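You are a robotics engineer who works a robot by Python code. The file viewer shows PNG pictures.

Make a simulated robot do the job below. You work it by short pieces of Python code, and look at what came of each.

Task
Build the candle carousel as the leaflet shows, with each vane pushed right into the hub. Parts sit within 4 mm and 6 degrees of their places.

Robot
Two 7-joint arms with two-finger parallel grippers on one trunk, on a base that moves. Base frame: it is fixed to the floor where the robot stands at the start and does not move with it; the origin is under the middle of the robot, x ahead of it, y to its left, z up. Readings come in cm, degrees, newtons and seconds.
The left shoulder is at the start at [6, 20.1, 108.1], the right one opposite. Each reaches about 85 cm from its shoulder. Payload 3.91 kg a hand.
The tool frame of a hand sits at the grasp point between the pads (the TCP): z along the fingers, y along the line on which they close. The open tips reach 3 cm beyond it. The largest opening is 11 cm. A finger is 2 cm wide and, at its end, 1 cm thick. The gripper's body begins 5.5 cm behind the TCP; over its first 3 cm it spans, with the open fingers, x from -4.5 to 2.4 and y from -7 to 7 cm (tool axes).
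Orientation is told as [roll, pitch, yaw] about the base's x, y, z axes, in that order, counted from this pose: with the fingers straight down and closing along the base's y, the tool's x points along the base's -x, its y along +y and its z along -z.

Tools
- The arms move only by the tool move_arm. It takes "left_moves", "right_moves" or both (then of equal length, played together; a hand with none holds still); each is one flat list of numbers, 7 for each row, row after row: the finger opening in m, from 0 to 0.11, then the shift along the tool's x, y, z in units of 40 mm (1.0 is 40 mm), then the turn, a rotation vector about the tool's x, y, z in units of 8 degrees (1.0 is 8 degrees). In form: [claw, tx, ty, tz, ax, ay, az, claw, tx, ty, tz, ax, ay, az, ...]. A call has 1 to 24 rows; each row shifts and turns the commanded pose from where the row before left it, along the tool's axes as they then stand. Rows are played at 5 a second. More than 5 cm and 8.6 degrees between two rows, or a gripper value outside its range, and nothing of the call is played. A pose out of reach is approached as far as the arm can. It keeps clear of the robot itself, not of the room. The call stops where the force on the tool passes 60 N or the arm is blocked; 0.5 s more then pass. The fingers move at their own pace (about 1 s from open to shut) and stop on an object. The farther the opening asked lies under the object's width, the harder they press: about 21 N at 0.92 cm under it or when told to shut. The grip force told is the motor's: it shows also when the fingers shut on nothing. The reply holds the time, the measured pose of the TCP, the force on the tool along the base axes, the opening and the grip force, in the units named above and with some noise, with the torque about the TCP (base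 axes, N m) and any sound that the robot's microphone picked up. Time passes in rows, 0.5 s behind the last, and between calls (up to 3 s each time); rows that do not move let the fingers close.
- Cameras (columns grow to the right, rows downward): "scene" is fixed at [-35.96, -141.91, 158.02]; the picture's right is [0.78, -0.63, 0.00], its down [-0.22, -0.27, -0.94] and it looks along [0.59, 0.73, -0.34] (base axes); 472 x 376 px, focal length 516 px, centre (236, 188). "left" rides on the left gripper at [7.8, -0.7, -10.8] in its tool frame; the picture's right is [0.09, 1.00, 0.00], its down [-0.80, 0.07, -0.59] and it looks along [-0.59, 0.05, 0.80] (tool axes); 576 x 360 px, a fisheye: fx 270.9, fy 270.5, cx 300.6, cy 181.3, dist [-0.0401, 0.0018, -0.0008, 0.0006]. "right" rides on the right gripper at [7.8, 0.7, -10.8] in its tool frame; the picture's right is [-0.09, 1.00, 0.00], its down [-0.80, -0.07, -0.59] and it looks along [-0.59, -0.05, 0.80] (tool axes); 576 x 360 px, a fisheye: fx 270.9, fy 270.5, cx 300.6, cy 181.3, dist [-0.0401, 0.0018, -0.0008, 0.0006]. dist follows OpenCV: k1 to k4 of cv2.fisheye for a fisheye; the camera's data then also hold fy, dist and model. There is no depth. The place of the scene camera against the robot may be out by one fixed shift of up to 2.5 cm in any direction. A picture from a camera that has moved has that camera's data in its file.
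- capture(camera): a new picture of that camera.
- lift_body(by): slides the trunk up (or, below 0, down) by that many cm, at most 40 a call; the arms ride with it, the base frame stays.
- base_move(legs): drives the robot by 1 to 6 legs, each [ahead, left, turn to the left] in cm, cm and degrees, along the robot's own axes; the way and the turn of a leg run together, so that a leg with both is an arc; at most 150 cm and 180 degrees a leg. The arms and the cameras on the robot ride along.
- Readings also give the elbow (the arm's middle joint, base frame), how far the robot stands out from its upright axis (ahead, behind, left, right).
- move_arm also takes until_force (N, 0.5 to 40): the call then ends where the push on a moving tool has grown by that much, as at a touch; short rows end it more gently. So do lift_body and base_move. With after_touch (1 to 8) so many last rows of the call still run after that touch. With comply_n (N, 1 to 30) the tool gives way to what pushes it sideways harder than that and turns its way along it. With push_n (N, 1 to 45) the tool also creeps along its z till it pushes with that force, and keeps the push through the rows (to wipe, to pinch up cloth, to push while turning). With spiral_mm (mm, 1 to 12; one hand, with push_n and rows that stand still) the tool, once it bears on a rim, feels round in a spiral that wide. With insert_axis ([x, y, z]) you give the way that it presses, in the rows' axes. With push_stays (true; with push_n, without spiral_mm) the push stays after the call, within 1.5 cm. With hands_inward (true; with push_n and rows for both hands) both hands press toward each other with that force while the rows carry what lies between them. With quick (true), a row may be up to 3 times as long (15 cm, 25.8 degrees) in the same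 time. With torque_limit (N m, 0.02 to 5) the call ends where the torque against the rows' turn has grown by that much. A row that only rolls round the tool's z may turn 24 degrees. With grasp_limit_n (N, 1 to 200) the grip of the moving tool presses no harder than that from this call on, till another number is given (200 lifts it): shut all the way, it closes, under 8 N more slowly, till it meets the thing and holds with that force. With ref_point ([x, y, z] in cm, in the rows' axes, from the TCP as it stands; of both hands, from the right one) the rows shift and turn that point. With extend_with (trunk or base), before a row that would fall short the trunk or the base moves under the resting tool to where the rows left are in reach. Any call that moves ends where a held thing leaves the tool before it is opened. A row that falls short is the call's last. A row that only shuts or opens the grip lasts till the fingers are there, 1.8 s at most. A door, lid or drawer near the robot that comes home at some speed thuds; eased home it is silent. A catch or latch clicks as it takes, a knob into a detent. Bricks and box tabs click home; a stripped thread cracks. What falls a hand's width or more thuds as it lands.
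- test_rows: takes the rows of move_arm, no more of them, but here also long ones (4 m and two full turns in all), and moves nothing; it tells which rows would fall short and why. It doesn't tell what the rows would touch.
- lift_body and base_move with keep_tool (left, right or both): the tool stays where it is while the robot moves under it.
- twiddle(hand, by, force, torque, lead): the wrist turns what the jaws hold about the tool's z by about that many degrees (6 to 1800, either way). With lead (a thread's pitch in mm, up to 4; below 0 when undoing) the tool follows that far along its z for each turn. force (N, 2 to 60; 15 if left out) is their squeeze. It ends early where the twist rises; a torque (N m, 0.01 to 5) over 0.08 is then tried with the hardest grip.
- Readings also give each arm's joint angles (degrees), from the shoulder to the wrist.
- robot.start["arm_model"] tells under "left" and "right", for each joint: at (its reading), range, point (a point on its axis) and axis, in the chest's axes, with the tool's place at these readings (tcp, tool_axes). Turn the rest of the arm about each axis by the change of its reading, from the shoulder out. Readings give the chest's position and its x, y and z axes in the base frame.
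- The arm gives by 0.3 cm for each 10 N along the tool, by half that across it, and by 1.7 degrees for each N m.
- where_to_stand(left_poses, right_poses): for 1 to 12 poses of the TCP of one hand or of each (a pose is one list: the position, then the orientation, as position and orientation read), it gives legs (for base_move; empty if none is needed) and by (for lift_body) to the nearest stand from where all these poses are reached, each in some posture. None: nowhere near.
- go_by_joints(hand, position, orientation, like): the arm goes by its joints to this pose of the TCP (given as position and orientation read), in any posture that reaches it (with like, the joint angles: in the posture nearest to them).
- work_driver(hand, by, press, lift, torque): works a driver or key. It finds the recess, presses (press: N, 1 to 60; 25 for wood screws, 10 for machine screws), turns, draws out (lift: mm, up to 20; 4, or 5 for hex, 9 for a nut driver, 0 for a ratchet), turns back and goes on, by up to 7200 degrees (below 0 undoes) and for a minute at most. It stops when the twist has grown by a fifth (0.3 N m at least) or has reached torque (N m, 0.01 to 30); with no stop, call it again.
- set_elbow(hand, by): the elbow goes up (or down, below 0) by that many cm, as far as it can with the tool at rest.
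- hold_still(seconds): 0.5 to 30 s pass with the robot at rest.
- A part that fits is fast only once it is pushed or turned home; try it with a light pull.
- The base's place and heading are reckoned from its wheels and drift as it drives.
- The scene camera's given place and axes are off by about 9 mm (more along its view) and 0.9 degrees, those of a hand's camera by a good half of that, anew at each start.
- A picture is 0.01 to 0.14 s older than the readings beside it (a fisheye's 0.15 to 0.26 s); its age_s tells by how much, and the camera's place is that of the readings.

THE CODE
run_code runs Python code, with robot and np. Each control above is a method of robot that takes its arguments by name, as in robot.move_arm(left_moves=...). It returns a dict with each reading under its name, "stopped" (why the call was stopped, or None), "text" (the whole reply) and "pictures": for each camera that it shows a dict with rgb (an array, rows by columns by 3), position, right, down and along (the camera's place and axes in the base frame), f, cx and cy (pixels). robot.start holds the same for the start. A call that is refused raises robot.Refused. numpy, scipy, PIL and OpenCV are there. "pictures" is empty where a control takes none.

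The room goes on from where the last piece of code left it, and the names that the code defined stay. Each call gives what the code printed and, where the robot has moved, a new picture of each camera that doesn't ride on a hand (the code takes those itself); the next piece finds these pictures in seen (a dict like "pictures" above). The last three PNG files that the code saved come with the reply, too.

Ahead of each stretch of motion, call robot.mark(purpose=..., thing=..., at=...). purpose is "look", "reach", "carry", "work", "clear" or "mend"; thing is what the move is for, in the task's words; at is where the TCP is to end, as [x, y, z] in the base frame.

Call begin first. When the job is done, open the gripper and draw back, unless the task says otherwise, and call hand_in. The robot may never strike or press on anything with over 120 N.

Request:
begin()

```text
The code runs in /workdir/runs/start0.
t: 0.0
left_position: [35.74, 11.45, 116.59]
left_orientation: [0.1, 0.0, 0.0]
left_force: [0.2, -0.8, 0.1]
left_moment: [-0.02, -0.02, 0.01]
left_grip_width: 10.99
left_grasp_force: 0.1
left_joint angles: [-30.1, 10.8, -0.4, 97.0, -17.1, 83.2, 33.4]
left_elbow: [11.62, 28.69, 140.45]
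right_position: [35.61, -26.6, 118.66]
right_orientation: [0.0, -0.2, -0.2]
right_force: [-0.6, -0.4, -0.1]
right_moment: [-0.01, -0.03, 0.0]
right_grip_width: 11.02
right_grasp_force: 0.1
right_joint angles: [9.3, 0.8, 17.8, 94.9, -20.0, 88.1, 10.0]
right_elbow: [6.43, -31.75, 139.84]
trunk travel left (down, up): [-52.5, 6.5]
robot x, y, heading: [-0.01, 0.11, 0.0]
stands out: [40.8, 29.0, 35.7, 38.5]
chest position: [-1.31, -0.09, 108.28]
chest axes: [[0.9999, 0.0, 0.0121], [0.0, 1.0, 0.0003], [-0.0121, -0.0003, 0.9999]]
at 0 s; pictures: scene
```

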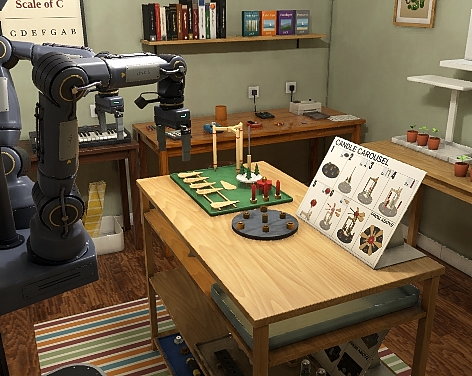

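```python
from PIL import Image
import cv2
print(robot.start.keys())
print(robot.start["arm_model"])
def cap(c, name=None, sc=2):
    r = robot.capture(camera=c)
    p = r["pictures"][c]
    im = Image.fromarray(p["rgb"])
    im.resize((im.width*sc, im.height*sc), Image.LANCZOS).save(name or f"{c}.png")
    return p
ps=cap("scene",sc=3); pl=cap("left"); pr=cap("right")
for p in (ps,pl,pr): print({k:v for k,v in p.items() if k!='rgb'})
```

```text
dict_keys(['stopped', 'text', 't', 'left_position', 'left_orientation', 'left_force', 'left_moment', 'left_grip_width', 'left_grasp_force', 'left_joint angles', 'left_elbow', 'right_position', 'right_orientation', 'right_force', 'right_moment', 'right_grip_width', 'right_grasp_force', 'right_joint angles', 'right_elbow', 'trunk travel left (down, up)', 'robot x, y, heading', 'stands out', 'chest position', 'chest axes', 'pictures', 'arm_model'])
{'left': {'at': [-30.09, 10.82, -0.44, 97.03, -17.1, 83.24, 33.45], 'range': [[-129.0, 129.0], [-84.0, 118.0], [-147.0, 147.0], [2.0, 152.0], [-164.0, 164.0], [-115.0, 115.0], [-172.0, 172.0]], 'point': [[7.12, 14.65, -15.38], [7.3, 20.17, -0.26], [9.07, 22.69, 9.4], [13.18, 28.58, 31.94], [21.43, 23.12, 30.58], [38.95, 11.51, 27.68], [38.79, 11.51, 20.69]], 'axis': [[0.0114, 0.3432, 0.9392], [0.4977, 0.8127, -0.303], [-0.1739, -0.2487, -0.9528], [0.4911, 0.8168, -0.3028], [-0.8259, 0.5471, 0.1364], [0.5509, 0.8345, -0.0121], [0.0225, -0.0004, 0.9998]], 'slides': [False, False, False, False, False, False, False], 'tcp': [38.49, 11.52, 7.19], 'tool_axes': [[-0.9998, -0.0003, 0.0225], [-0.0002, 1.0, 0.0004], [-0.0225, 0.0004, -0.9998]]}, 'right': {'at': [9.32, 0.8, 17.79, 94.86, -20.04, 88.12, 10.02], 'range': [[-129.0, 129.0], [-84.0, 118.0], [-147.0, 147.0], [2.0, 152.0], [-164.0, 164.0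], [-115.0, 115.0], [-172.0, 172.0]], 'point': [[7.12, -14.59, -15.37], [7.3, -20.11, -0.25], [7.56, -23.6, 9.26], [8.15, -31.76, 31.46], [17.97, -30.05, 30.93], [38.84, -26.41, 29.8], [38.7, -26.41, 22.8]], 'axis': [[-0.0114, 0.3426, -0.9394], [0.1661, 0.9271, 0.3361], [0.0251, -0.3447, 0.9384], [-0.1431, 0.9278, 0.3446], [0.9837, 0.1716, -0.0535], [-0.1717, 0.9852, 0.0027], [-0.0209, -0.0009, -0.9998]], 'slides': [False, False, False, False, False, False, False], 'tcp': [38.42, -26.43, 9.3], 'tool_axes': [[-0.9998, 0.0024, 0.0209], [0.0024, 1.0, -0.001], [-0.0209, -0.0009, -0.9998]]}}
{'position': array([ -35.96, -141.91,  158.02]), 'right': array([ 0.7756, -0.6312,  0.    ]), 'down': array([-0.2176, -0.2674, -0.9387]), 'along': array([ 0.5925,  0.7281, -0.3447]), 'f': 516.5, 'cx': 236.0, 'cy': 188.0, 'age_s': 0.023}
{'position': array([ 27.69,  10.86, 127.56]), 'right': array([-0.0871,  0.9962, -0.001 ]), 'down': array([0.8004, 0.0705, 0.5953]), 'along': array([ 0.5931,  0.051 , -0.8035]), 'f': 270.9, 'cx': 300.6, 'cy': 181.3, 'fy': 270.5, 'dist': array([-0.0401,  0.0018, -0.0008,  0.0006]), 'model': 'fisheye', 'age_s': 0.223}
{'position': array([ 27.86, -25.73, 129.36]), 'right': array([ 0.0903,  0.9959, -0.0022]), 'down': array([ 0.7991, -0.0712,  0.5969]), 'along': array([ 0.5944, -0.0557, -0.8023]), 'f': 270.9, 'cx': 300.6, 'cy': 181.3, 'fy': 270.5, 'dist': array([-0.0401,  0.0018, -0.0008,  0.0006]), 'model': 'fisheye', 'age_s': 0.177}
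at 0 s; pictures: scene.png, left.png, right.png
```

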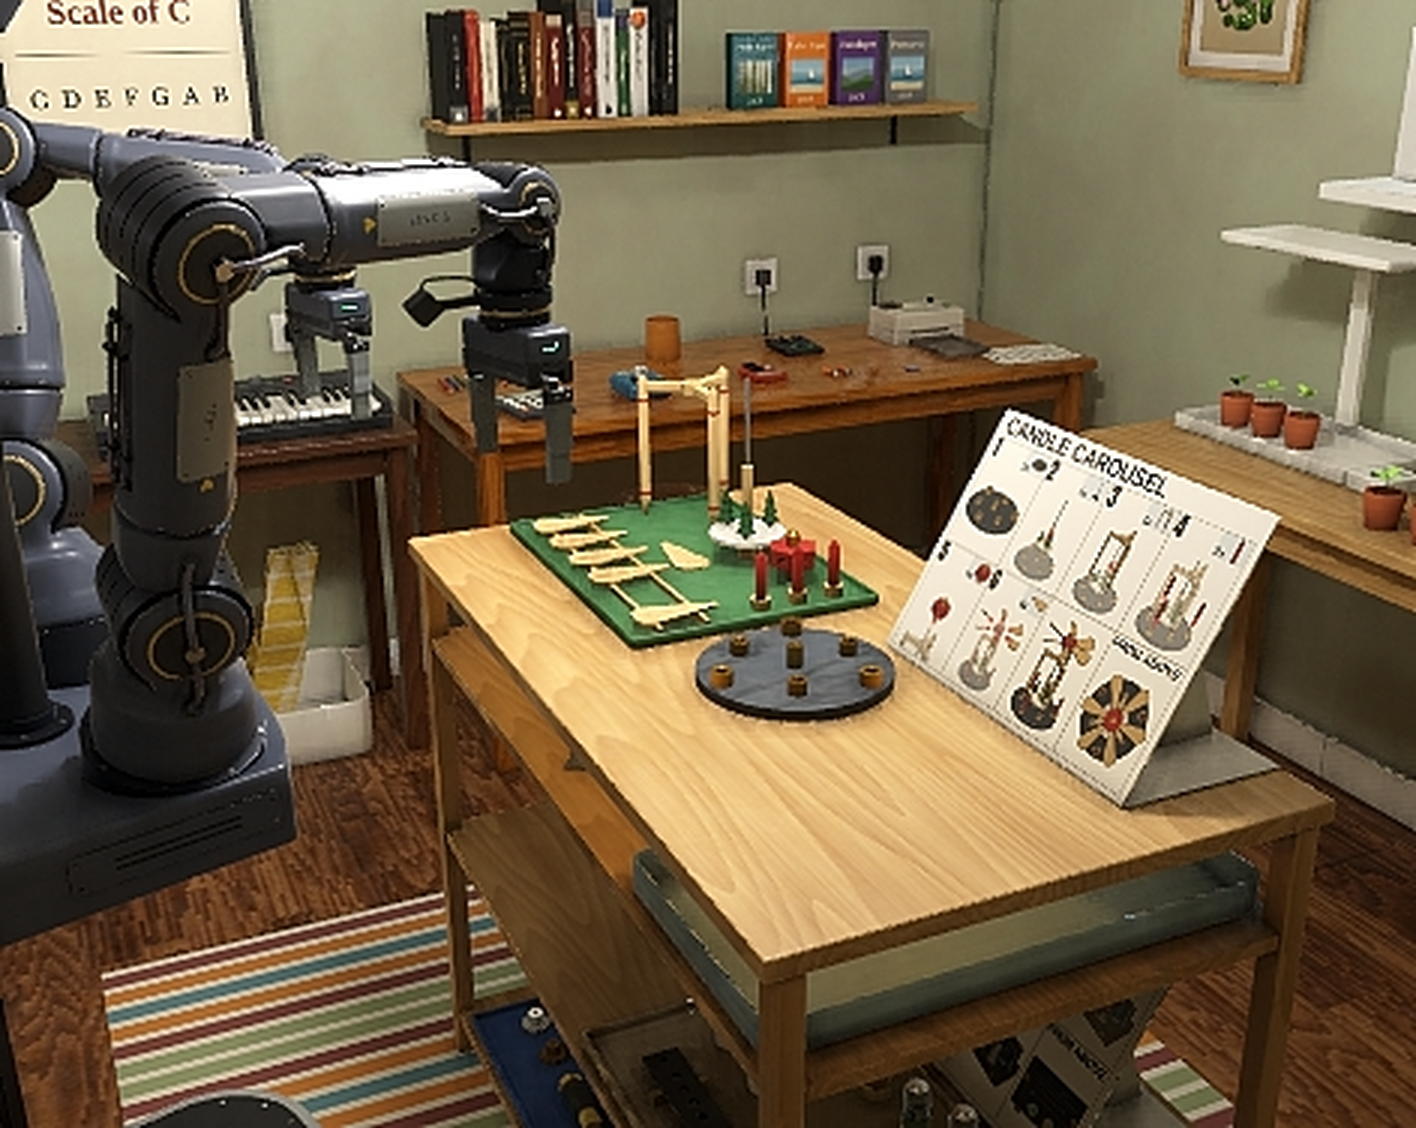

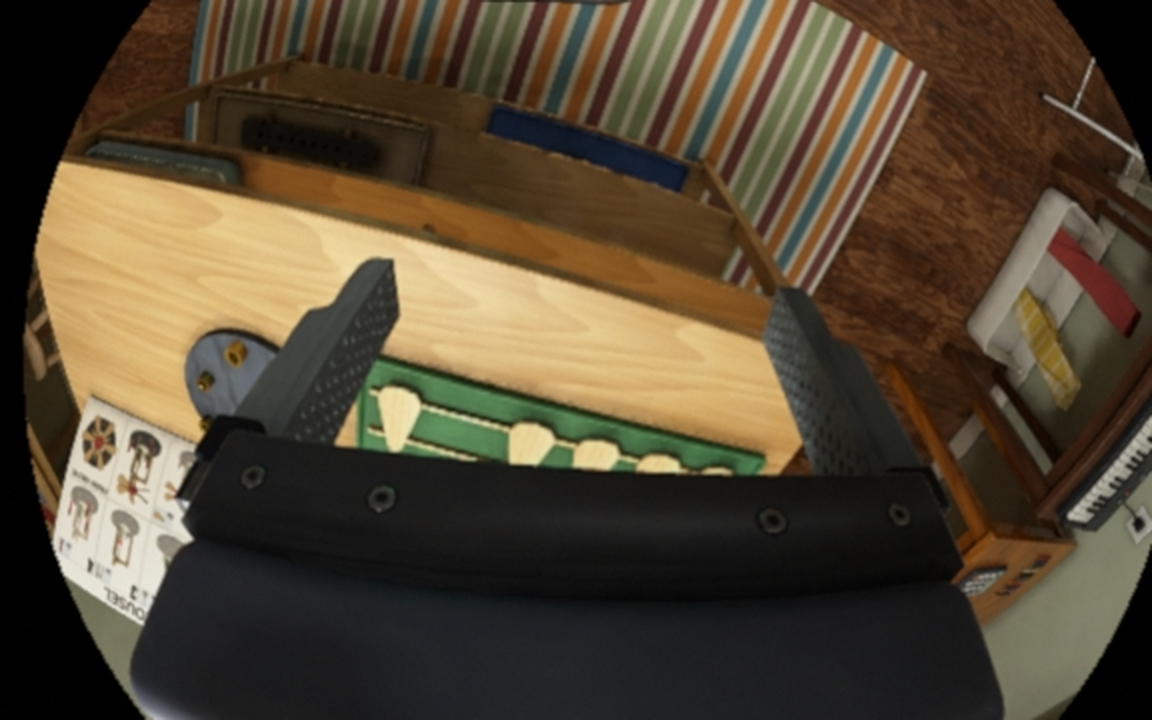

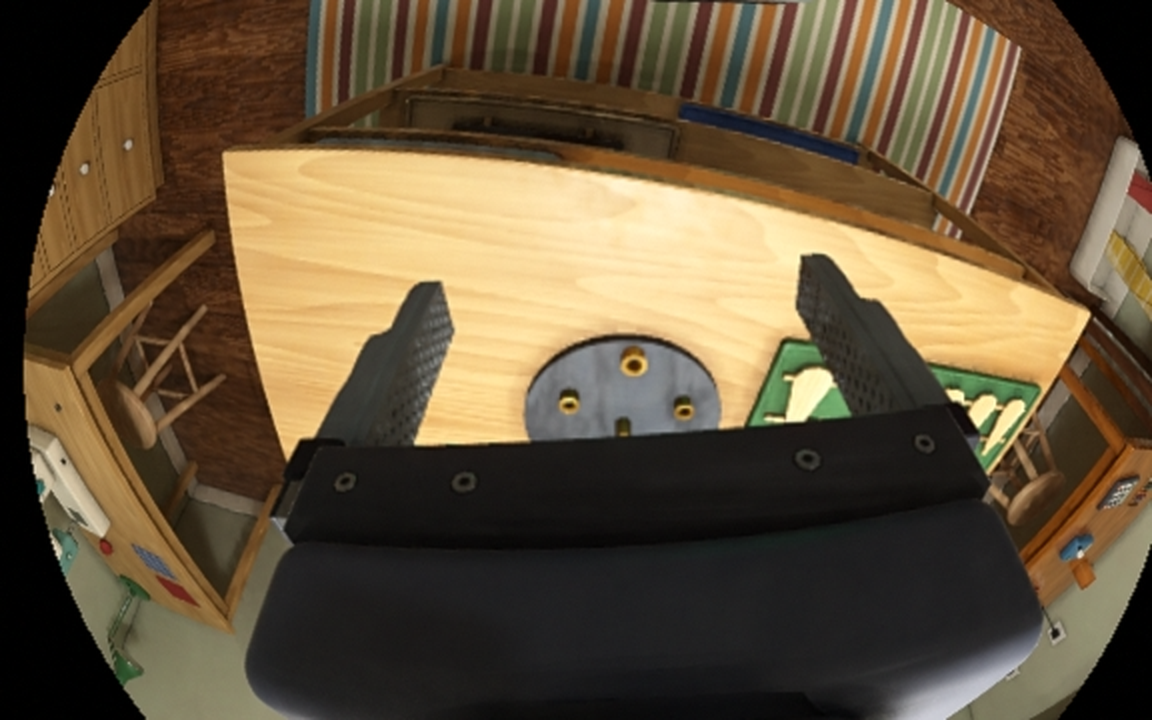

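```python
def avg(c,n=8):
    A=[robot.capture(camera=c)["pictures"][c] for i in range(n)]
    p=dict(A[-1]); p["rgb"]=np.mean([a["rgb"].astype(float) for a in A],0).round().astype(np.uint8)
    return p
def crop(p,box,sc,name):
    im=Image.fromarray(p["rgb"]).crop(box)
    im=im.resize((int(im.width*sc),int(im.height*sc)),Image.BICUBIC); im.save(name)
S0=avg("scene",8)
crop(S0,(290,125,435,275),8,"a.png")
crop(S0,(165,115,305,245),9,"b.png")
L0=avg("left",4);R0=avg("right",4)
```

```text
at 0 s; pictures: a.png, b.png
```

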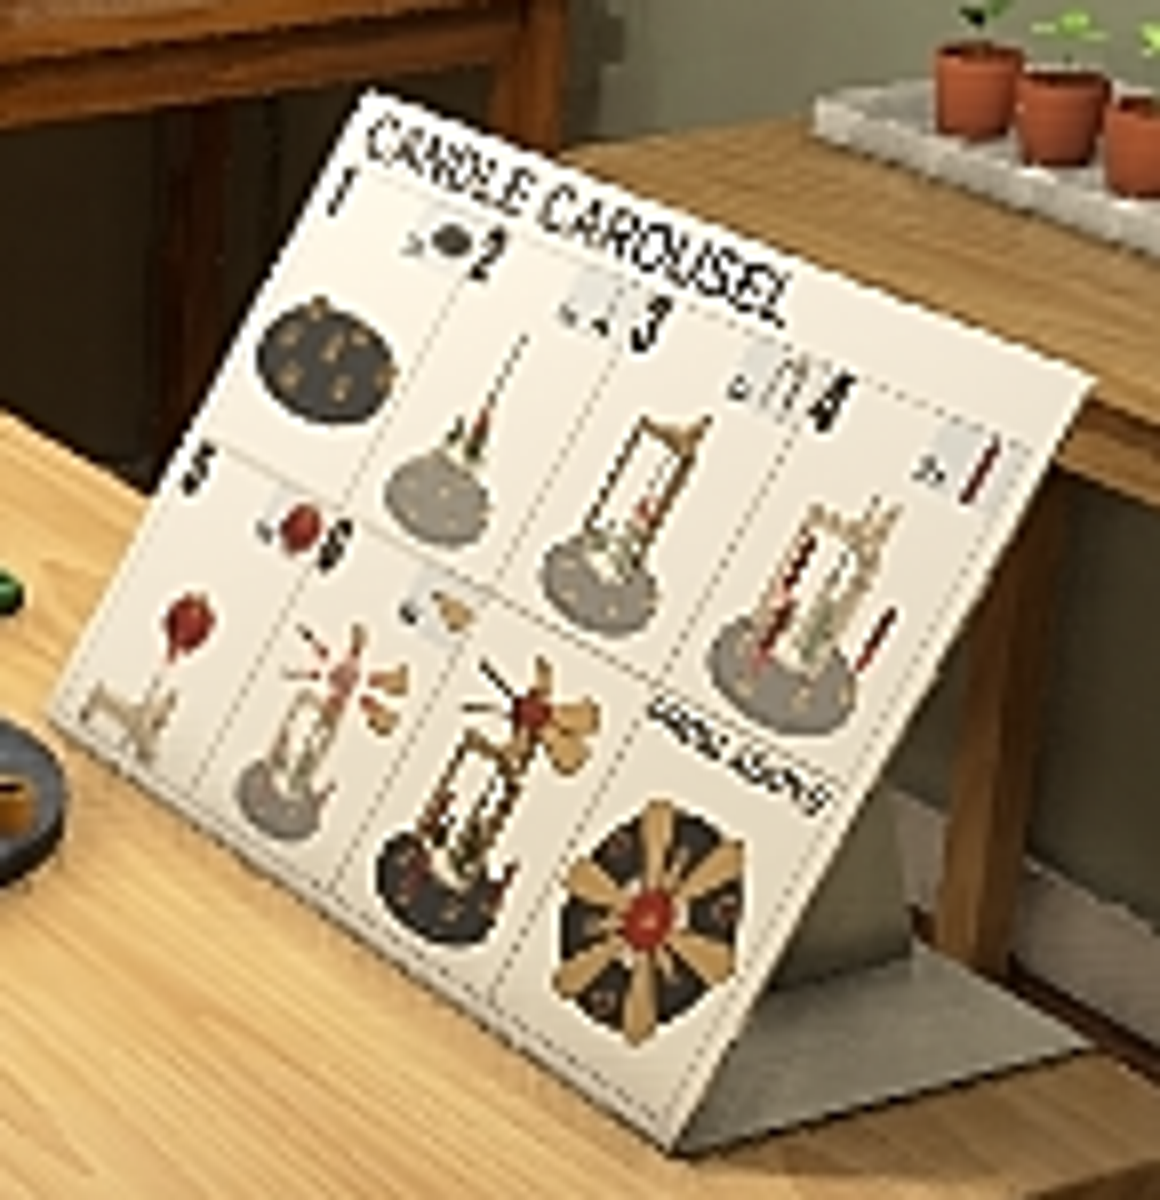

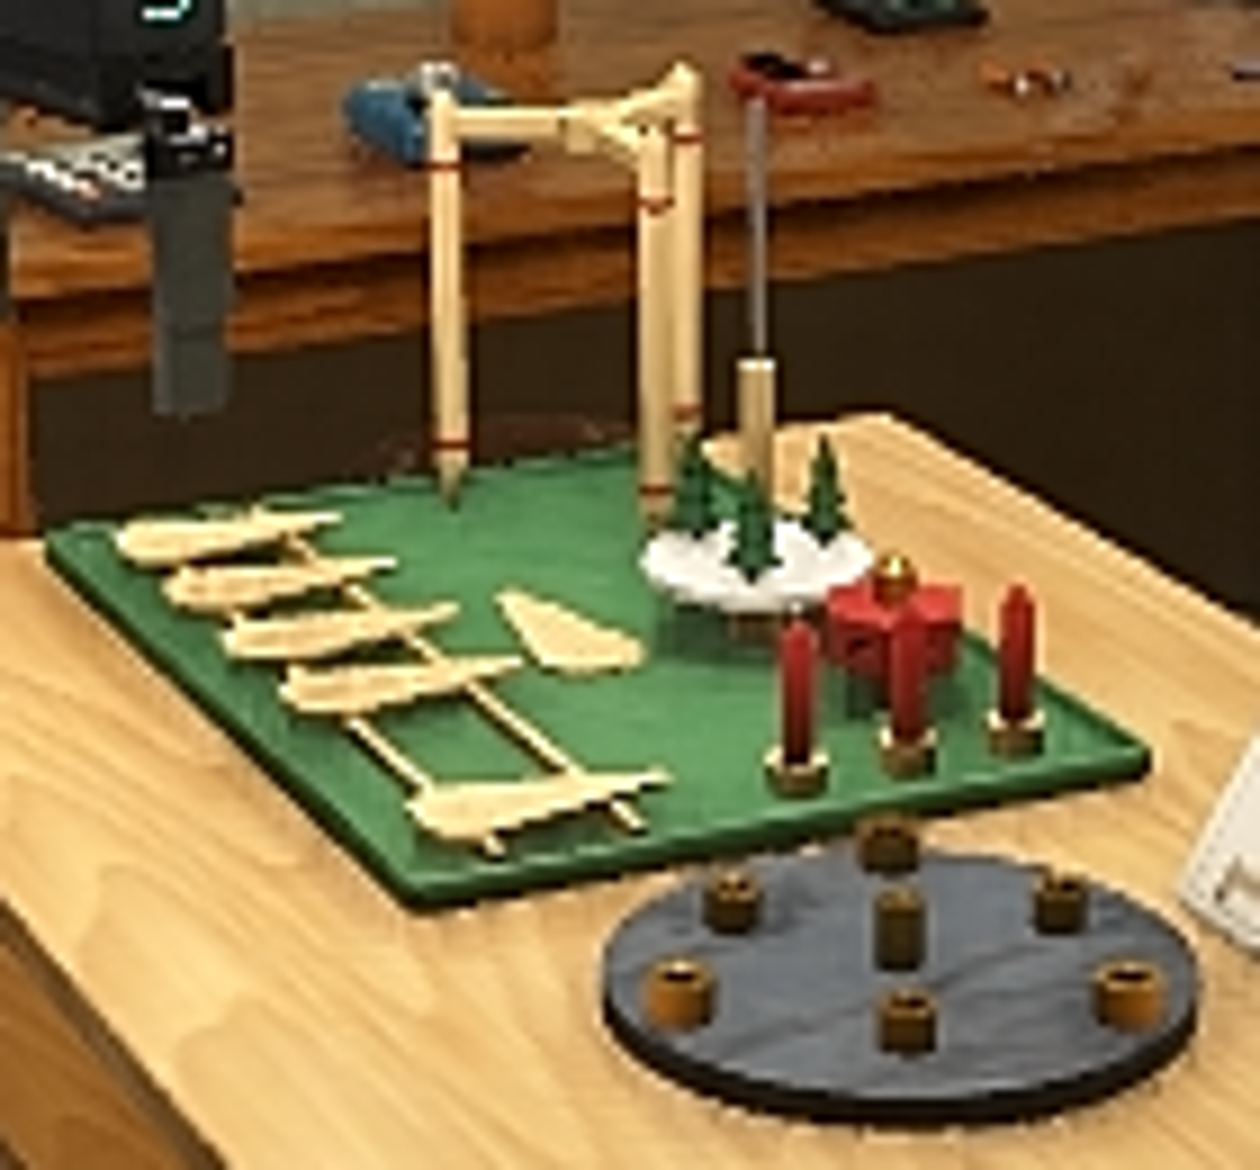

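```python
from scipy.spatial.transform import Rotation as Rot
from scipy.optimize import least_squares
np.set_printoptions(precision=2,suppress=True,linewidth=150)
def camR(p):
    M=np.array([p['right'],p['down'],p['along']],float); U,_,Vt=np.linalg.svd(M); return U@Vt
def ray(p,u,v):
    x=(u-p['cx'])/p['f']; y=(v-p['cy'])/p.get('fy',p['f'])
    if p.get('model')=='fisheye':
        td=np.hypot(x,y); k=p['dist']; t=td
        for i in range(20):
            t=td/(1+k[0]*t**2+k[1]*t**4+k[2]*t**6+k[3]*t**8)
        s=np.sin(t)/max(td,1e-9); d=np.array([x*s,y*s,np.cos(t)])
    else:
        d=np.array([x,y,1.]); d/=np.linalg.norm(d)
    return camR(p).T@d
def proj(p,X):
    X=np.asarray(X,float); c=(X-p['position'])@camR(p).T
    if p.get('model')=='fisheye':
        r=np.hypot(c[...,0],c[...,1]); t=np.arctan2(r,c[...,2]); k=p['dist']
        td=t*(1+k[0]*t**2+k[1]*t**4+k[2]*t**6+k[3]*t**8); s=td/np.maximum(r,1e-9)
        return np.stack([p['cx']+p['f']*c[...,0]*s,p['cy']+p['fy']*c[...,1]*s],-1)
    return np.stack([p['cx']+p['f']*c[...,0]/c[...,2],p['cy']+p['f']*c[...,1]/c[...,2]],-1)
def onz(p,u,v,z):
    d=ray(p,u,v); return p['position']+d*(z-p['position'][2])/d[2]
def tri(*obs):
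    A=np.zeros((3,3));b=np.zeros(3)
    for p,u,v in obs:
        d=ray(p,u,v);M=np.eye(3)-np.outer(d,d);A+=M;b+=M@p['position']
    X=np.linalg.solve(A,b)
    return X,[np.round(proj(p,X)-[u,v],1) for p,u,v in obs]
from PIL import ImageDraw
def zoom(p,box,sc,name,pts=None,step=10,lines=None):
    # pixel-centre coordinates: tick at integer u means centre of pixel u
    x0,y0,x1,y1=[int(b) for b in box]
    im=Image.fromarray(p["rgb"]).crop((x0,y0,x1,y1)); im=im.resize((int(im.width*sc),int(im.height*sc)),Image.BICUBIC)
    d=ImageDraw.Draw(im)
    f=lambda u,v:((u-x0+.5)*sc,(v-y0+.5)*sc)
    for u in range((x0//step+1)*step,x1,step):
        x=f(u,0)[0]; d.line([x,0,x,8],fill=(0,255,255)); d.text((x+2,8),str(u),fill=(0,255,255))
    for v in range((y0//step+1)*step,y1,step):
        y=f(0,v)[1]; d.line([0,y,8,y],fill=(0,255,255)); d.text((10,y-5),str(v),fill=(0,255,255))
    for u in range((x0//step+1)*step,x1,step):
        for v in range((y0//step+1)*step,y1,step):
            x,y=f(u,v); d.rectangle([x-.5,y-.5,x+.5,y+.5],fill=(0,255,255))
    if pts is not None:
        for q in np.atleast_2d(pts):
            x,y=f(*(proj(p,q) if len(q)==3 else q)); d.line([x-5,y,x+5,y],fill=(255,0,255)); d.line([x,y-5,x,y+5],fill=(255,0,255))
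    if lines is not None:
        for L in lines:
            d.line([f(*q) for q in proj(p,np.array(L))],fill=(0,80,255),width=1)
    im.save(name)
print('corner near-left',tri((S0,136.5,179.3),(R0,545,156),(L0,404,222)))
print('corner near-right',tri((S0,254.5,320),(R0,112,76)))
print('cup',tri((S0,240.3,222.5),(R0,316.5,180.5),(L0,117,175)))
print('cup',tri((S0,265.3,225.5),(R0,284.5,200.5),(L0,102,190)))
print('cup',tri((S0,246,212.5),(R0,342,204)))
print('mat',tri((S0,211,213),(R0,391,170),(L0,187,178)))
print('mat',tri((S0,170,174),(R0,520,191),(L0,382,228)))
zoom(R0,(250,150,540,240),4.5,"a.png"); zoom(L0,(20,150,410,320),3.5,"b.png")
```

```text
corner near-left (array([56.16, 32.  , 92.19]), [array([ 2.4, -3.3]), array([ 2.6, 10.2]), array([ -0.8, -23. ])])
corner near-right (array([ 32.37, -63.46,  85.99]), [array([-3.8,  2. ]), array([-1.4,  5. ])])
cup (array([ 58.5 , -25.77,  89.8 ]), [array([-4.4,  4.6]), array([-0.6,  5.5]), array([-1.6,  4.4])])
cup (array([ 63.17, -32.46,  89.7 ]), [array([-4.4,  4.9]), array([-1.3,  6.2]), array([-0.8,  3.4])])
cup (array([ 64.92, -21.28,  90.48]), [array([-3.6,  3.3]), array([-1.7,  8. ])])
mat (array([59.2 , -9.86, 87.49]), [array([-2.9,  4.8]), array([3.9, 5.9]), array([-4.2,  2.8])])
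mat (array([68.58, 31.43, 88.49]), [array([-3. ,  4.7]), array([3. , 5.2]), array([-3.9,  3.1])])
at 0 s; pictures: a.png, b.png
```

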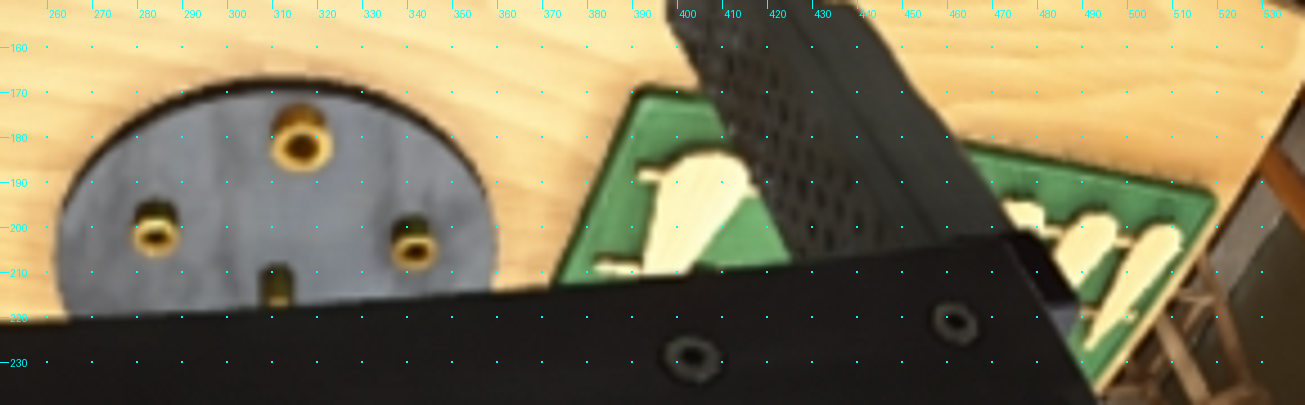

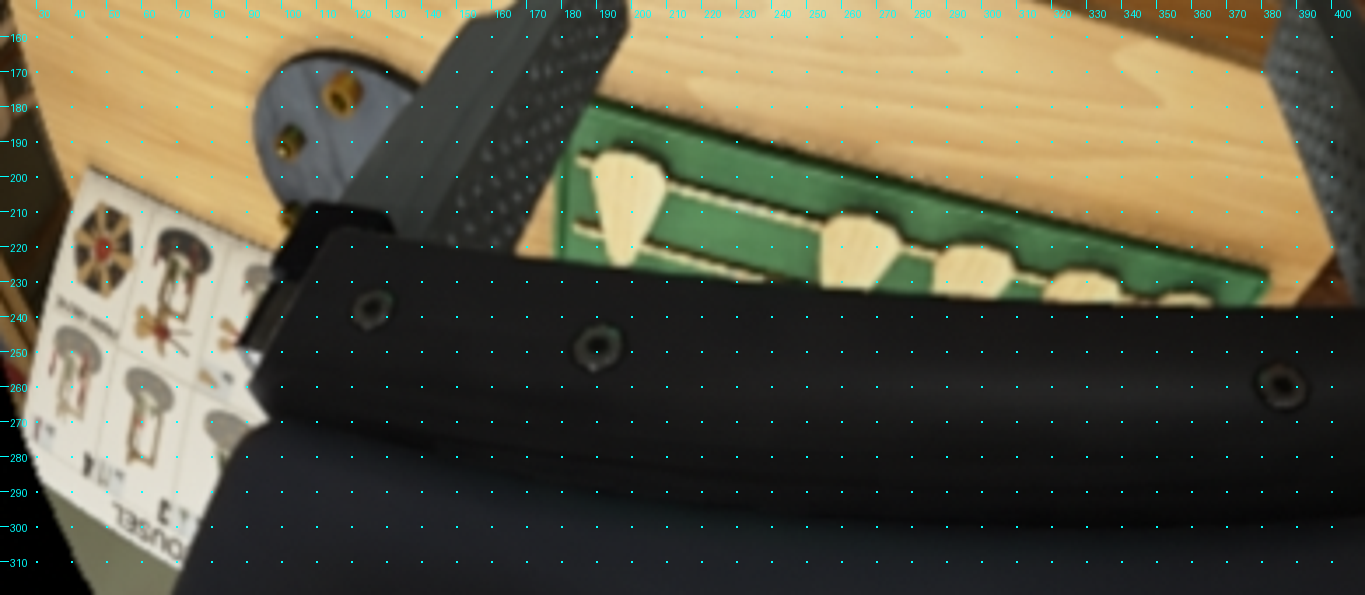

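```python
zoom(S0,(165,115,305,245),9,"a.png")
zoom(S0,(125,150,305,335),6,"b.png")
print(tri((R0,316.5,182),(L0,116.5,177)), tri((R0,284.3,202),(L0,102,191)), tri((R0,391,169),(L0,187,177)), tri((R0,520,193),(L0,382,228)))
```

```text
(array([ 58.08, -25.59,  89.31]), [array([0.1, 0.6]), array([ 0. , -0.5])]) (array([ 62.55, -32.17,  89.27]), [array([0.1, 0.9]), array([ 0. , -0.7])]) (array([59.66, -9.9 , 84.97]), [array([0.2, 1.6]), array([ 0. , -1.6])]) (array([70.44, 33.63, 85.4 ]), [array([0.1, 0.7]), array([-0. , -0.8])])
at 0 s; pictures: a.png, b.png
```

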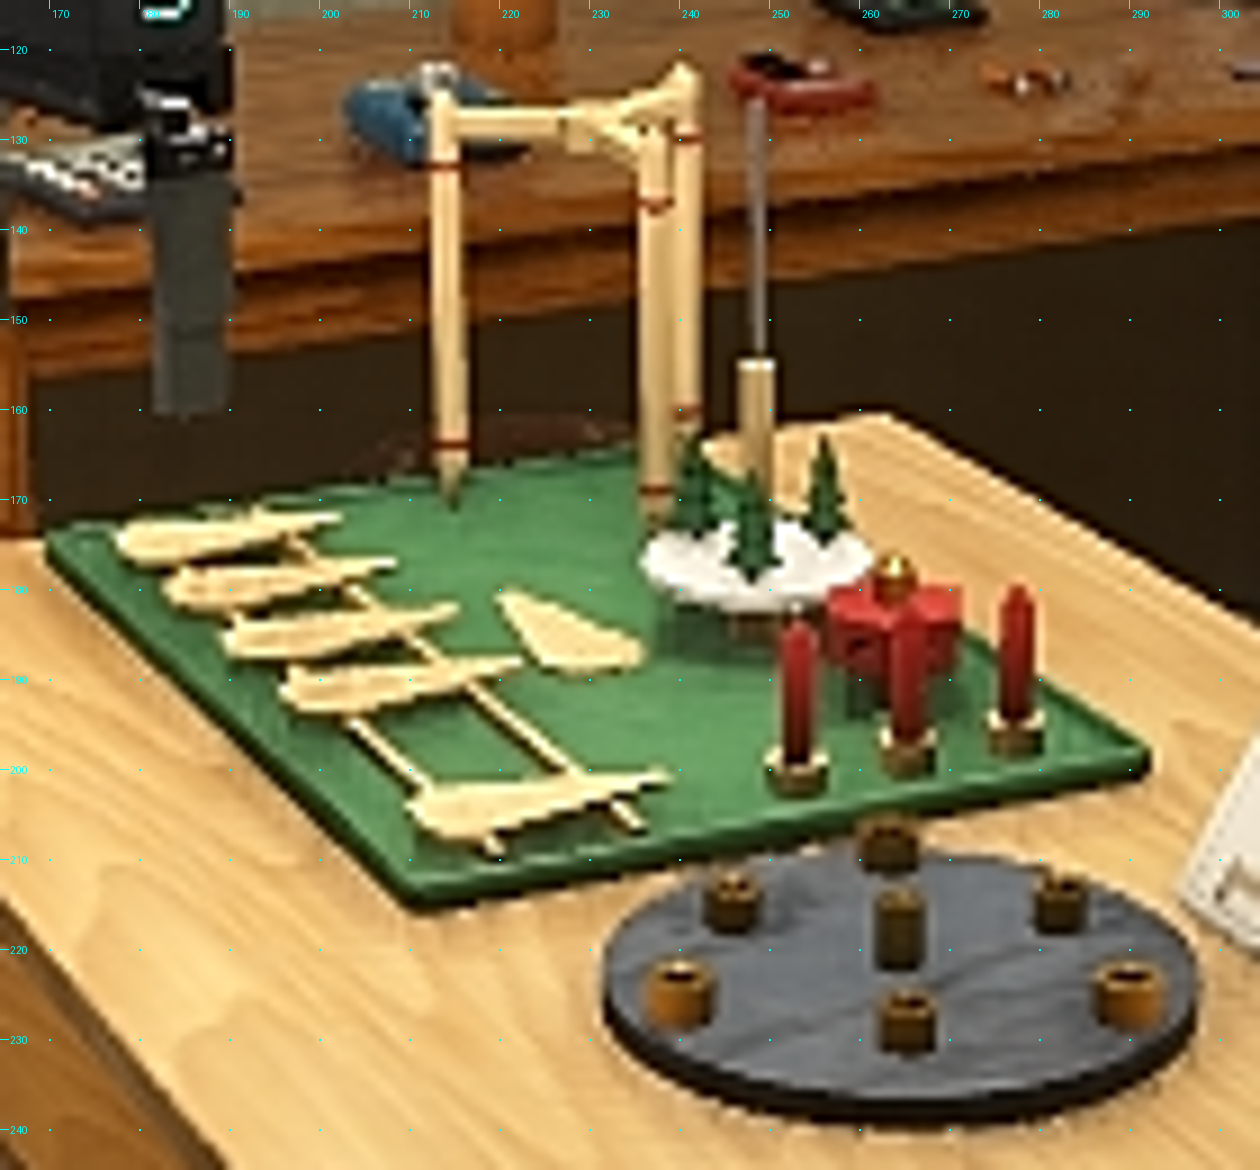

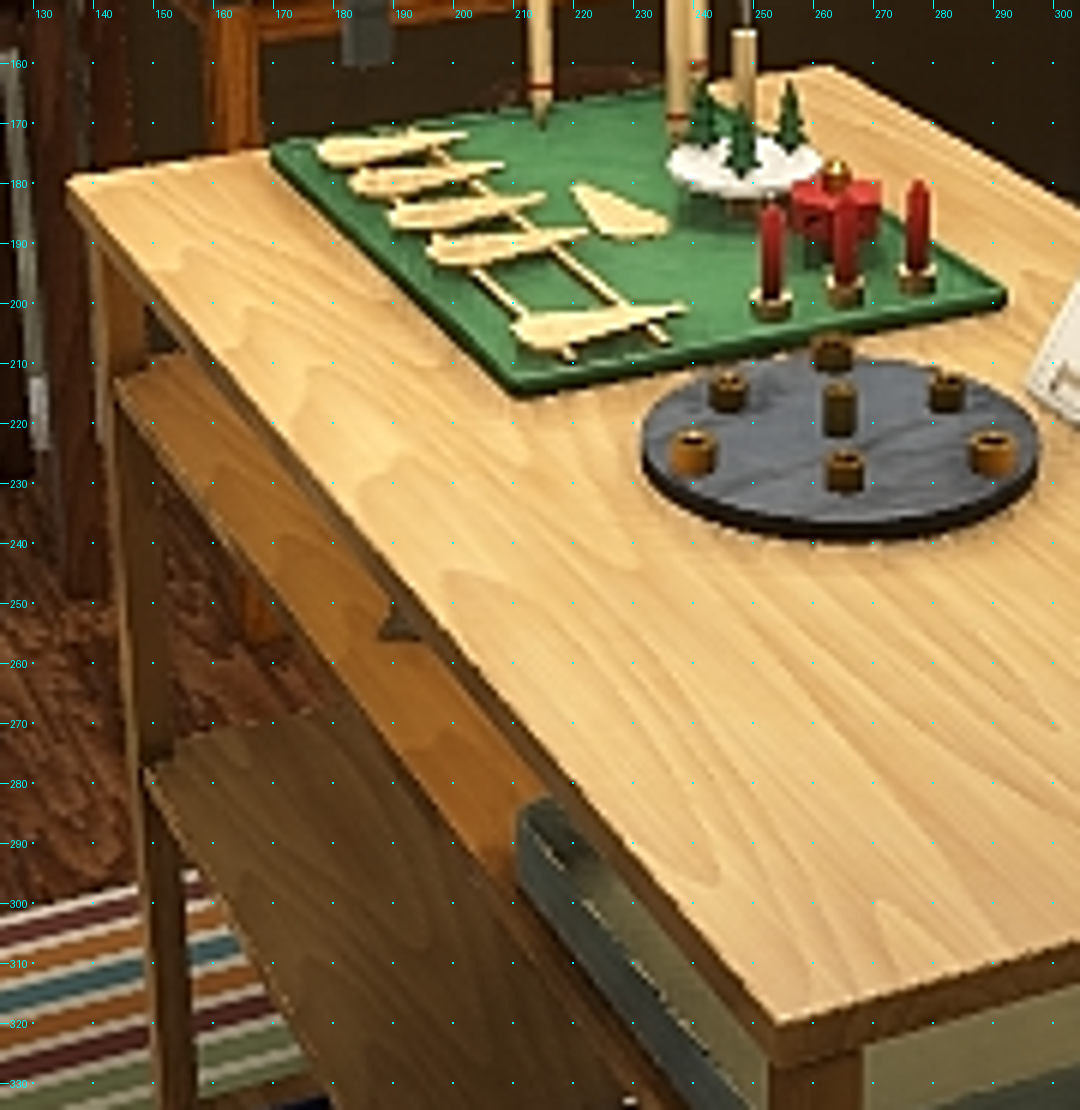

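```python
def adj(p,dp,dr):
    q=dict(p); R=Rot.from_rotvec(np.radians(dr)).as_matrix()
    q['position']=p['position']+dp
    for k in('right','down','along'): q[k]=R@p[k]
    return q
obs=[[(S0,240,222.5),(R0,316.5,182),(L0,116.5,177)],
[(S0,265.3,225.7),(R0,284.3,202),(L0,102,191)],
[(S0,246,212.7),(R0,341.5,205)],
[(S0,210.5,213),(R0,391.5,170),(L0,187.5,179)],
[(S0,170,174),(R0,519,193),(L0,381,229)],
[(S0,254.5,319.5),(R0,112,76)],
[(S0,136,179.5),(R0,545,157)],
[(S0,374.5,269),(L0,44.5,197)]]
def res(x):
    cams={id(S0):adj(S0,x[0:3],x[3:6]),id(R0):adj(R0,x[6:9],x[9:12]),id(L0):adj(L0,x[12:15],x[15:18])}
    r=list(x[0:3]/1.7)+list(x[3:6]/.6)+list(x[6:9]/.3)+list(x[9:12]/.3)+list(x[12:15]/.3)+list(x[15:18]/.3)
    P=x[18:].reshape(-1,3)
    for X,o in zip(P,obs):
        for p,u,v in o: r+=list((proj(cams[id(p)],X)-[u,v])/.7)
    r+=[(P[5,2]-P[6,2])/.05,(P[5,2]-P[7,2])/.2,(P[3,2]-P[4,2])/.05,(P[1,2]-P[2,2])/.05]
    return np.array(r)
s=least_squares(res,np.r_[np.zeros(18),np.ravel([tri(*o)[0] for o in obs])]); print(s.x[:18].reshape(-1,3)); print(s.x[18:].reshape(-1,3), s.cost)
Sadj=(s.x[:3].copy(),s.x[3:6].copy()); S=adj(S0,*Sadj); zt=s.x[18:].reshape(-1,3)[5,2]
def height(p,B,u,v):
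    d=ray(p,u,v); t=np.dot(B[:2]-p['position'][:2],d[:2])/np.dot(d[:2],d[:2]); return p['position'][2]+t*d[2]
for n,b,z,t in [('leg1',(214.7,171),.5,(213.5,124)),('leg2',(237.3,176.5),.5,(237,128)),('leg3',(241,166.5),.5,(240.3,121)),('rotor',(249,185),.5,(248.5,124)),('hub',(263.5,193),.5,(263.7,176)),('c1',(253,201.5),.5,(253,183)),('c2',(265.3,199.3),.5,(265.3,181)),('c3',(277.3,197),.5,(277.5,179.3)),('centre',(264.3,221),1.,(264.3,214)),('vane',(228,185),.5,(228,185))]:
    B=onz(S,*b,zt+z); print(n,B,height(S,B,*t))
for uv in[(292,198.5),(236,164),(262,160.5),(444,267),(296.5,214),(374.5,269)]: print(uv,onz(S,*uv,zt))
```

```text
[[-0.79  0.63 -1.06]
 [-0.36  0.75 -0.29]
 [-0.13 -0.04  0.35]
 [ 0.07 -0.12 -0.07]
 [ 0.15  0.02 -0.32]
 [ 0.47  0.18  0.31]]
[[ 59.19 -25.74  87.86]
 [ 63.96 -32.6   87.61]
 [ 66.06 -20.72  87.61]
 [ 60.11  -9.32  84.92]
 [ 71.19  34.3   84.93]
 [ 31.56 -64.36  84.43]
 [ 58.97  41.01  84.43]
 [ 72.48 -68.32  84.6 ]] 17.940452225903226
leg1 [88.56 26.13 84.93] 105.47657334754882
leg2 [91.47 14.47 84.93] 105.54553231119992
leg3 [101.    23.46  84.93] 105.26668624463679
rotor [88.62  3.74 84.93] 109.64541959627823
hub [87.17 -6.38 84.93] 91.79585324108275
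c1 [ 78.54 -10.18  84.93] 92.1401284447348
c2 [ 83.4  -11.51  84.93] 92.12261086030705
c3 [ 88.34 -12.73  84.93] 91.95226937014591
centre [ 69.42 -26.28  85.43] 87.96766143745292
vane [82.27  9.14 84.93] 84.93140618163312
(292, 198.5) [ 92.35 -16.46  84.43]
(236, 164) [102.51  28.76  84.43]
(262, 160.5) [114.77  24.98  84.43]
(444, 267) [ 88.44 -79.87  84.43]
(296.5, 214) [ 83.36 -27.57  84.43]
(374.5, 269) [ 72.7  -68.09  84.43]
at 0 s; pictures: none, as the robot has not moved
```

```python
def circ(c,r,z,n=40): return [[c[0]+r*np.cos(t),c[1]+r*np.sin(t),z] for t in np.linspace(0,2*np.pi,n)]
zoom(S,(0,170,200,376),5,"a.png",lines=[circ((0,0),25,30),circ((0,0),29,20),[[0,0,0],[0,0,100]],[[20,-25,84.5],[20,25,84.5]]])
zoom(L0,(180,0,400,60),5,"b.png",lines=[circ((0,0),25,30,200)])
zoom(R0,(300,0,520,60),5,"c.png",lines=[circ((0,0),25,30,200)])
```

```text
at 0 s; pictures: a.png, b.png, c.png
```

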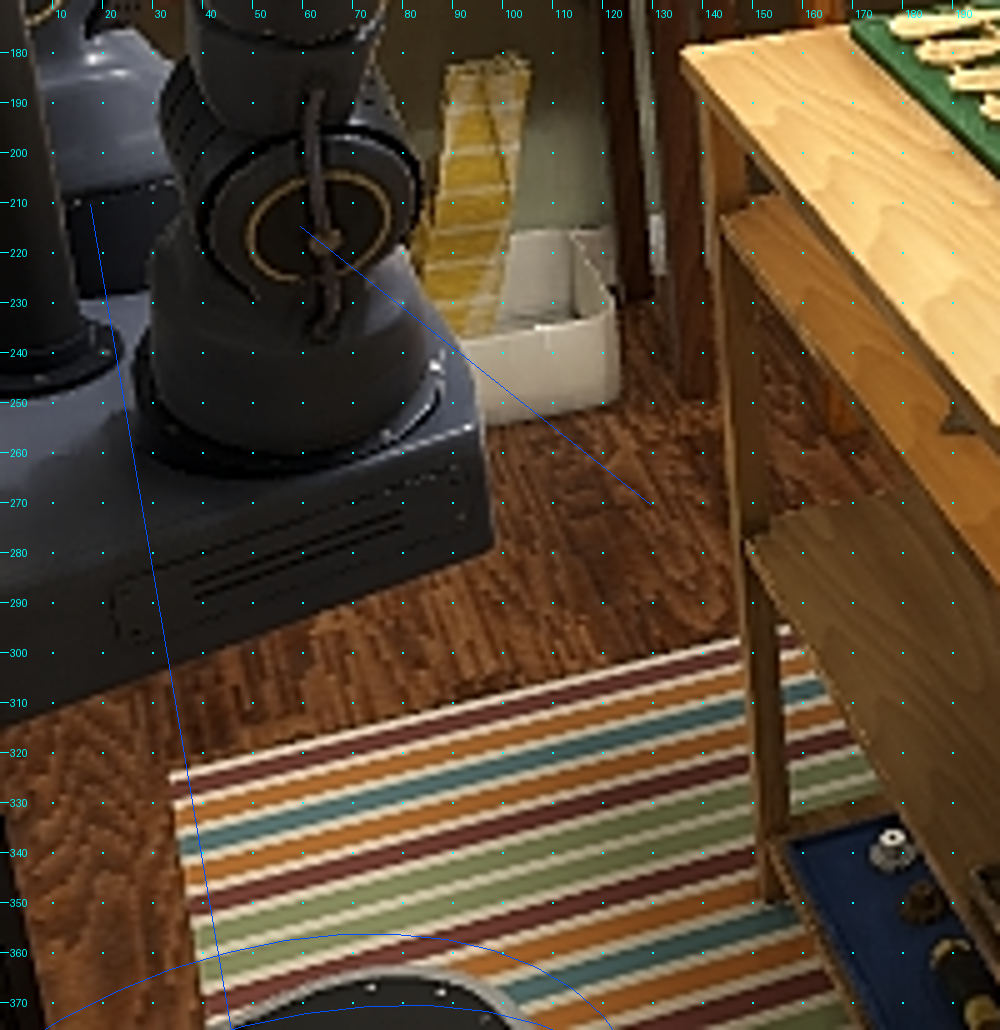

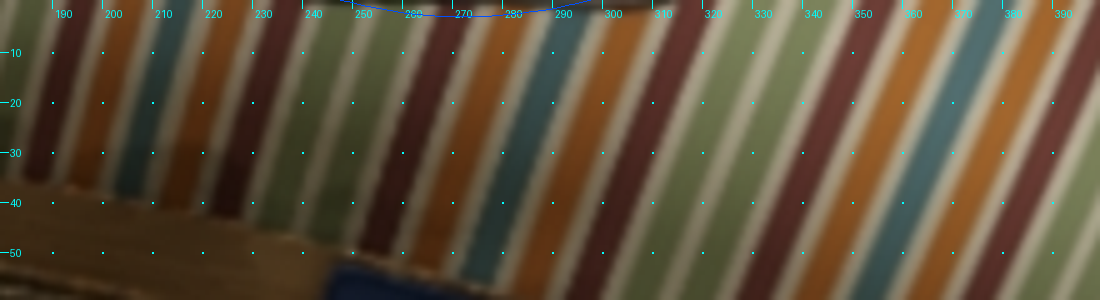

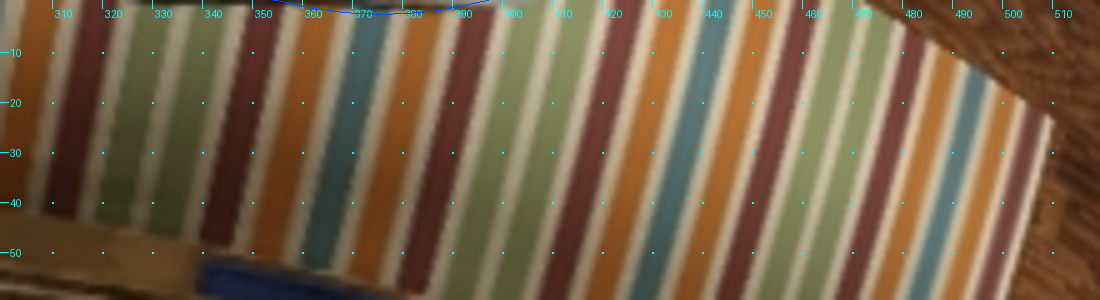

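```python
AM=robot.start['arm_model']
R00=np.diag([-1.,1,-1])
def o2R(o): return Rot.from_euler('xyz',o,degrees=True).as_matrix()@R00
def R2o(R): return Rot.from_matrix(R@R00.T).as_euler('xyz',degrees=True)
def rv(v): return Rot.from_rotvec(np.radians(np.asarray(v,float))).as_matrix()
def Rz(a): return rv([0,0,a])
def fkc(h,q,full=False):
    m=AM[h]; R=np.eye(3); t=np.zeros(3); pts=[];axs=[]
    for i in range(7):
        a=np.array(m['axis'][i]);a=a/np.linalg.norm(a);p=np.array(m['point'][i])
        pts.append(R@p+t);axs.append(R@a)
        Ri=rv(a*(q[i]-m['at'][i])); t=R@(p-Ri@p)+t; R=R@Ri
    P=R@np.array(m['tcp'])+t; Q=R@np.array(m['tool_axes']).T
    return (P,Q,np.array(pts),np.array(axs)) if full else (P,Q)
def chest(r): return np.array(r['chest position']),np.array(r['chest axes']).T
for h in('left','right'):
    cp,cR=chest(robot.start);P,Q=fkc(h,robot.start[h+'_joint angles']); print(cp+cR@P,R2o(cR@Q))
def ik(h,P,R,ch,q0,wq=0.002,marg=4):
    cp,cR=ch; Pc=cR.T@(np.array(P)-cp); Rc=cR.T@R; rg=np.array(AM[h]['range']); q=np.array(q0,float)
    for it in range(60):
        p,Q,pts,axs=fkc(h,q,True)
        e=np.r_[Pc-p,20*Rot.from_matrix(Rc@Q.T).as_rotvec()]
        if np.linalg.norm(e)<.02: break
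        J=np.vstack([np.cross(axs,p-pts).T,20*axs.T])
        act=np.ones(7)
        for k in range(3):
            Ja=J*act; dq=np.degrees(Ja.T@np.linalg.solve(Ja@Ja.T+2*np.eye(6),e))
            bad=((q<=rg[:,0]+marg+1e-6)&(dq<0))|((q>=rg[:,1]-marg-1e-6)&(dq>0))
            if not bad.any(): break
            act[bad]=0
        dq*=min(1,15/np.abs(dq).max()); q=np.clip(q+dq,rg[:,0]+marg,rg[:,1]-marg)
    return q,np.linalg.norm(e)
TH=-14.6; RT=Rz(TH)
def W(a,l,z): return RT@np.array([a,l,z],float)
def T(P): return np.asarray(P,float)@RT
def ori(yaw,tilt,roll=0):
    # heading yaw (table frame), fingers tilted forward by tilt, then rolled about the fingers
    return Rz(TH+yaw)@rv([0,-tilt,0])@R00@Rz(roll)
def stand(a,l,dz=0): 
    cp,cR=chest(robot.start); return W(a,l,dz)+RT@cp, RT@cR
q0={h:robot.start[h+'_joint angles'] for h in('left','right')}
for l0 in(5,10,15):
  ch=stand(17.5,l0); print('l0',l0)
  for h,n,P,R in[('left','rotor',W(84.8,25.9,96),ori(0,50)),('left','rotor set',W(73.8,-8,97),ori(-35,50)),('left','frame',W(85.3,44.3,105),ori(10,40)),('left','frame set hi',W(73.8,-8,131),ori(-35,40)),('right','candle',W(88.7,9.9,92),ori(10,45)),('right','hub',W(86,15.8,92),ori(20,35)),('right','hub set',W(73.8,-8,115),ori(0,0)),('left','vane',W(66,48,88),ori(0,0)),('left','vane',W(66,10,88),ori(0,0))]:
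    q,e=ik(h,P,R,ch,q0[h]); print(h,n,q.round(),round(e,2))
```

```text
[ 37.1   11.4  115.97] [-0.01  0.51 -0.07]
[ 36.98 -26.49 118.02] [ 0.    0.52 -0.08]
l0 5
left rotor [-24.  52. -37.  91. -43.  -9.  48.] 0.0
left rotor set [-52.  58. -29.  94. -45. -10.  49.] 0.0
left frame [  8.  37.  -9.  70. -16.  28.   0.] 0.0
left frame set hi [-39.  44.  11.  41. -27.  70.   8.] 0.01
right candle [-22.  70.   0.  62. -72.  24.  66.] 0.0
right hub [-20.  74.  15.  53. -58.  37.  38.] 0.02
right hub set [ -7.  41.  23.  55. -33.  95.  25.] 0.0
left vane [ 17.  41. -16.  84. -10.  47. -21.] 0.0
left vane [-22.  53.  -5.  92. -22.  44.  36.] 0.0
l0 10
left rotor [-34.  57. -44.  90. -46.  -9.  61.] 0.0
left rotor set [-54.  62. -27.  86. -48.  -4.  56.] 0.0
left frame [  2.  37. -10.  74. -23.  27.  12.] 0.0
left frame set hi [-44.  53.  11.  28. -30.  75.   9.] 0.02
right candle [-20.  66.  -4.  68. -72.  18.  66.] 0.01
right hub [-16.  69.  13.  61. -57.  32.  37.] 0.0
right hub set [ -2.  38.  21.  56. -32.  94.  20.] 0.01
left vane [ 12.  40. -15.  90. -13.  44. -13.] 0.01
left vane [-26.  57.  -4.  87. -21.  47.  40.] 0.0
l0 15
left rotor [-40.  61. -47.  89. -50.  -6.  72.] 0.0
left rotor set [-54.  66. -21.  78. -50.   3.  58.] 0.01
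left frame [ -5.  38. -13.  77. -30.  26.  23.] 0.02
left frame set hi [-49.  66.  11.   6. -31.  82.   7.] 0.53
right candle [-17.  62.  -8.  72. -70.  12.  63.] 0.01
right hub [-11.  64.  12.  67. -56.  29.  33.] 0.0
right hub set [  2.  36.  19.  56. -31.  94.  13.] 0.01
left vane [  6.  40. -13.  94. -16.  42.  -5.] 0.0
left vane [-30.  61.  -2.  81. -21.  50.  44.] 0.01
at 0 s; pictures: none, as the robot has not moved
```

```python
robot.mark(purpose="reach",thing="spindle of the candle carousel",at=list(W(53,18,116.6)))
r=robot.base_move(legs=[[18.2,4.7,-14.6]]); print(r['text'])
L1=avg('left',4);R1=avg('right',4)
def show(p,name,sc=2,flip=False):
    im=Image.fromarray(p['rgb']); im=im.resize((int(im.width*sc),int(im.height*sc)),Image.BICUBIC)
    if flip: im=im.rotate(180)
    im.save(name)
zoom(L1,(0,0,576,360),2.4,'a.png',step=50);zoom(R1,(0,0,576,360),2.4,'b.png',step=50)
```

```text
t: 2.1
left_position: [56.24, 4.6, 116.55]
left_orientation: [0.1, 0.0, -14.2]
left_force: [0.0, 0.1, -0.4]
left_moment: [-0.02, 0.0, -0.01]
left_grip_width: 10.99
left_grasp_force: 0.1
left_joint angles: [-31.0, 8.6, 0.1, 99.3, -17.3, 83.0, 34.8]
left_elbow: [35.64, 28.03, 140.46]
right_position: [46.66, -32.04, 118.61]
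right_orientation: [0.0, -0.1, -14.5]
right_force: [-1.1, 0.6, 1.1]
right_moment: [0.03, -0.02, 0.03]
right_grip_width: 11.02
right_grasp_force: 0.1
right_joint angles: [9.5, -2.0, 17.6, 97.1, -19.3, 87.6, 9.5]
right_elbow: [14.94, -29.24, 139.8]
trunk travel left (down, up): [-52.5, 6.5]
robot x, y, heading: [18.44, 2.55, -14.2]
stands out: [41.1, 28.7, 36.4, 38.1]
chest position: [18.61, 2.27, 108.41]
chest axes: [[0.9693, -0.2457, -0.001], [0.2457, 0.9693, 0.0003], [0.0009, -0.0005, 1.0]]
at 2 s; pictures: scene, a.png, b.png
```

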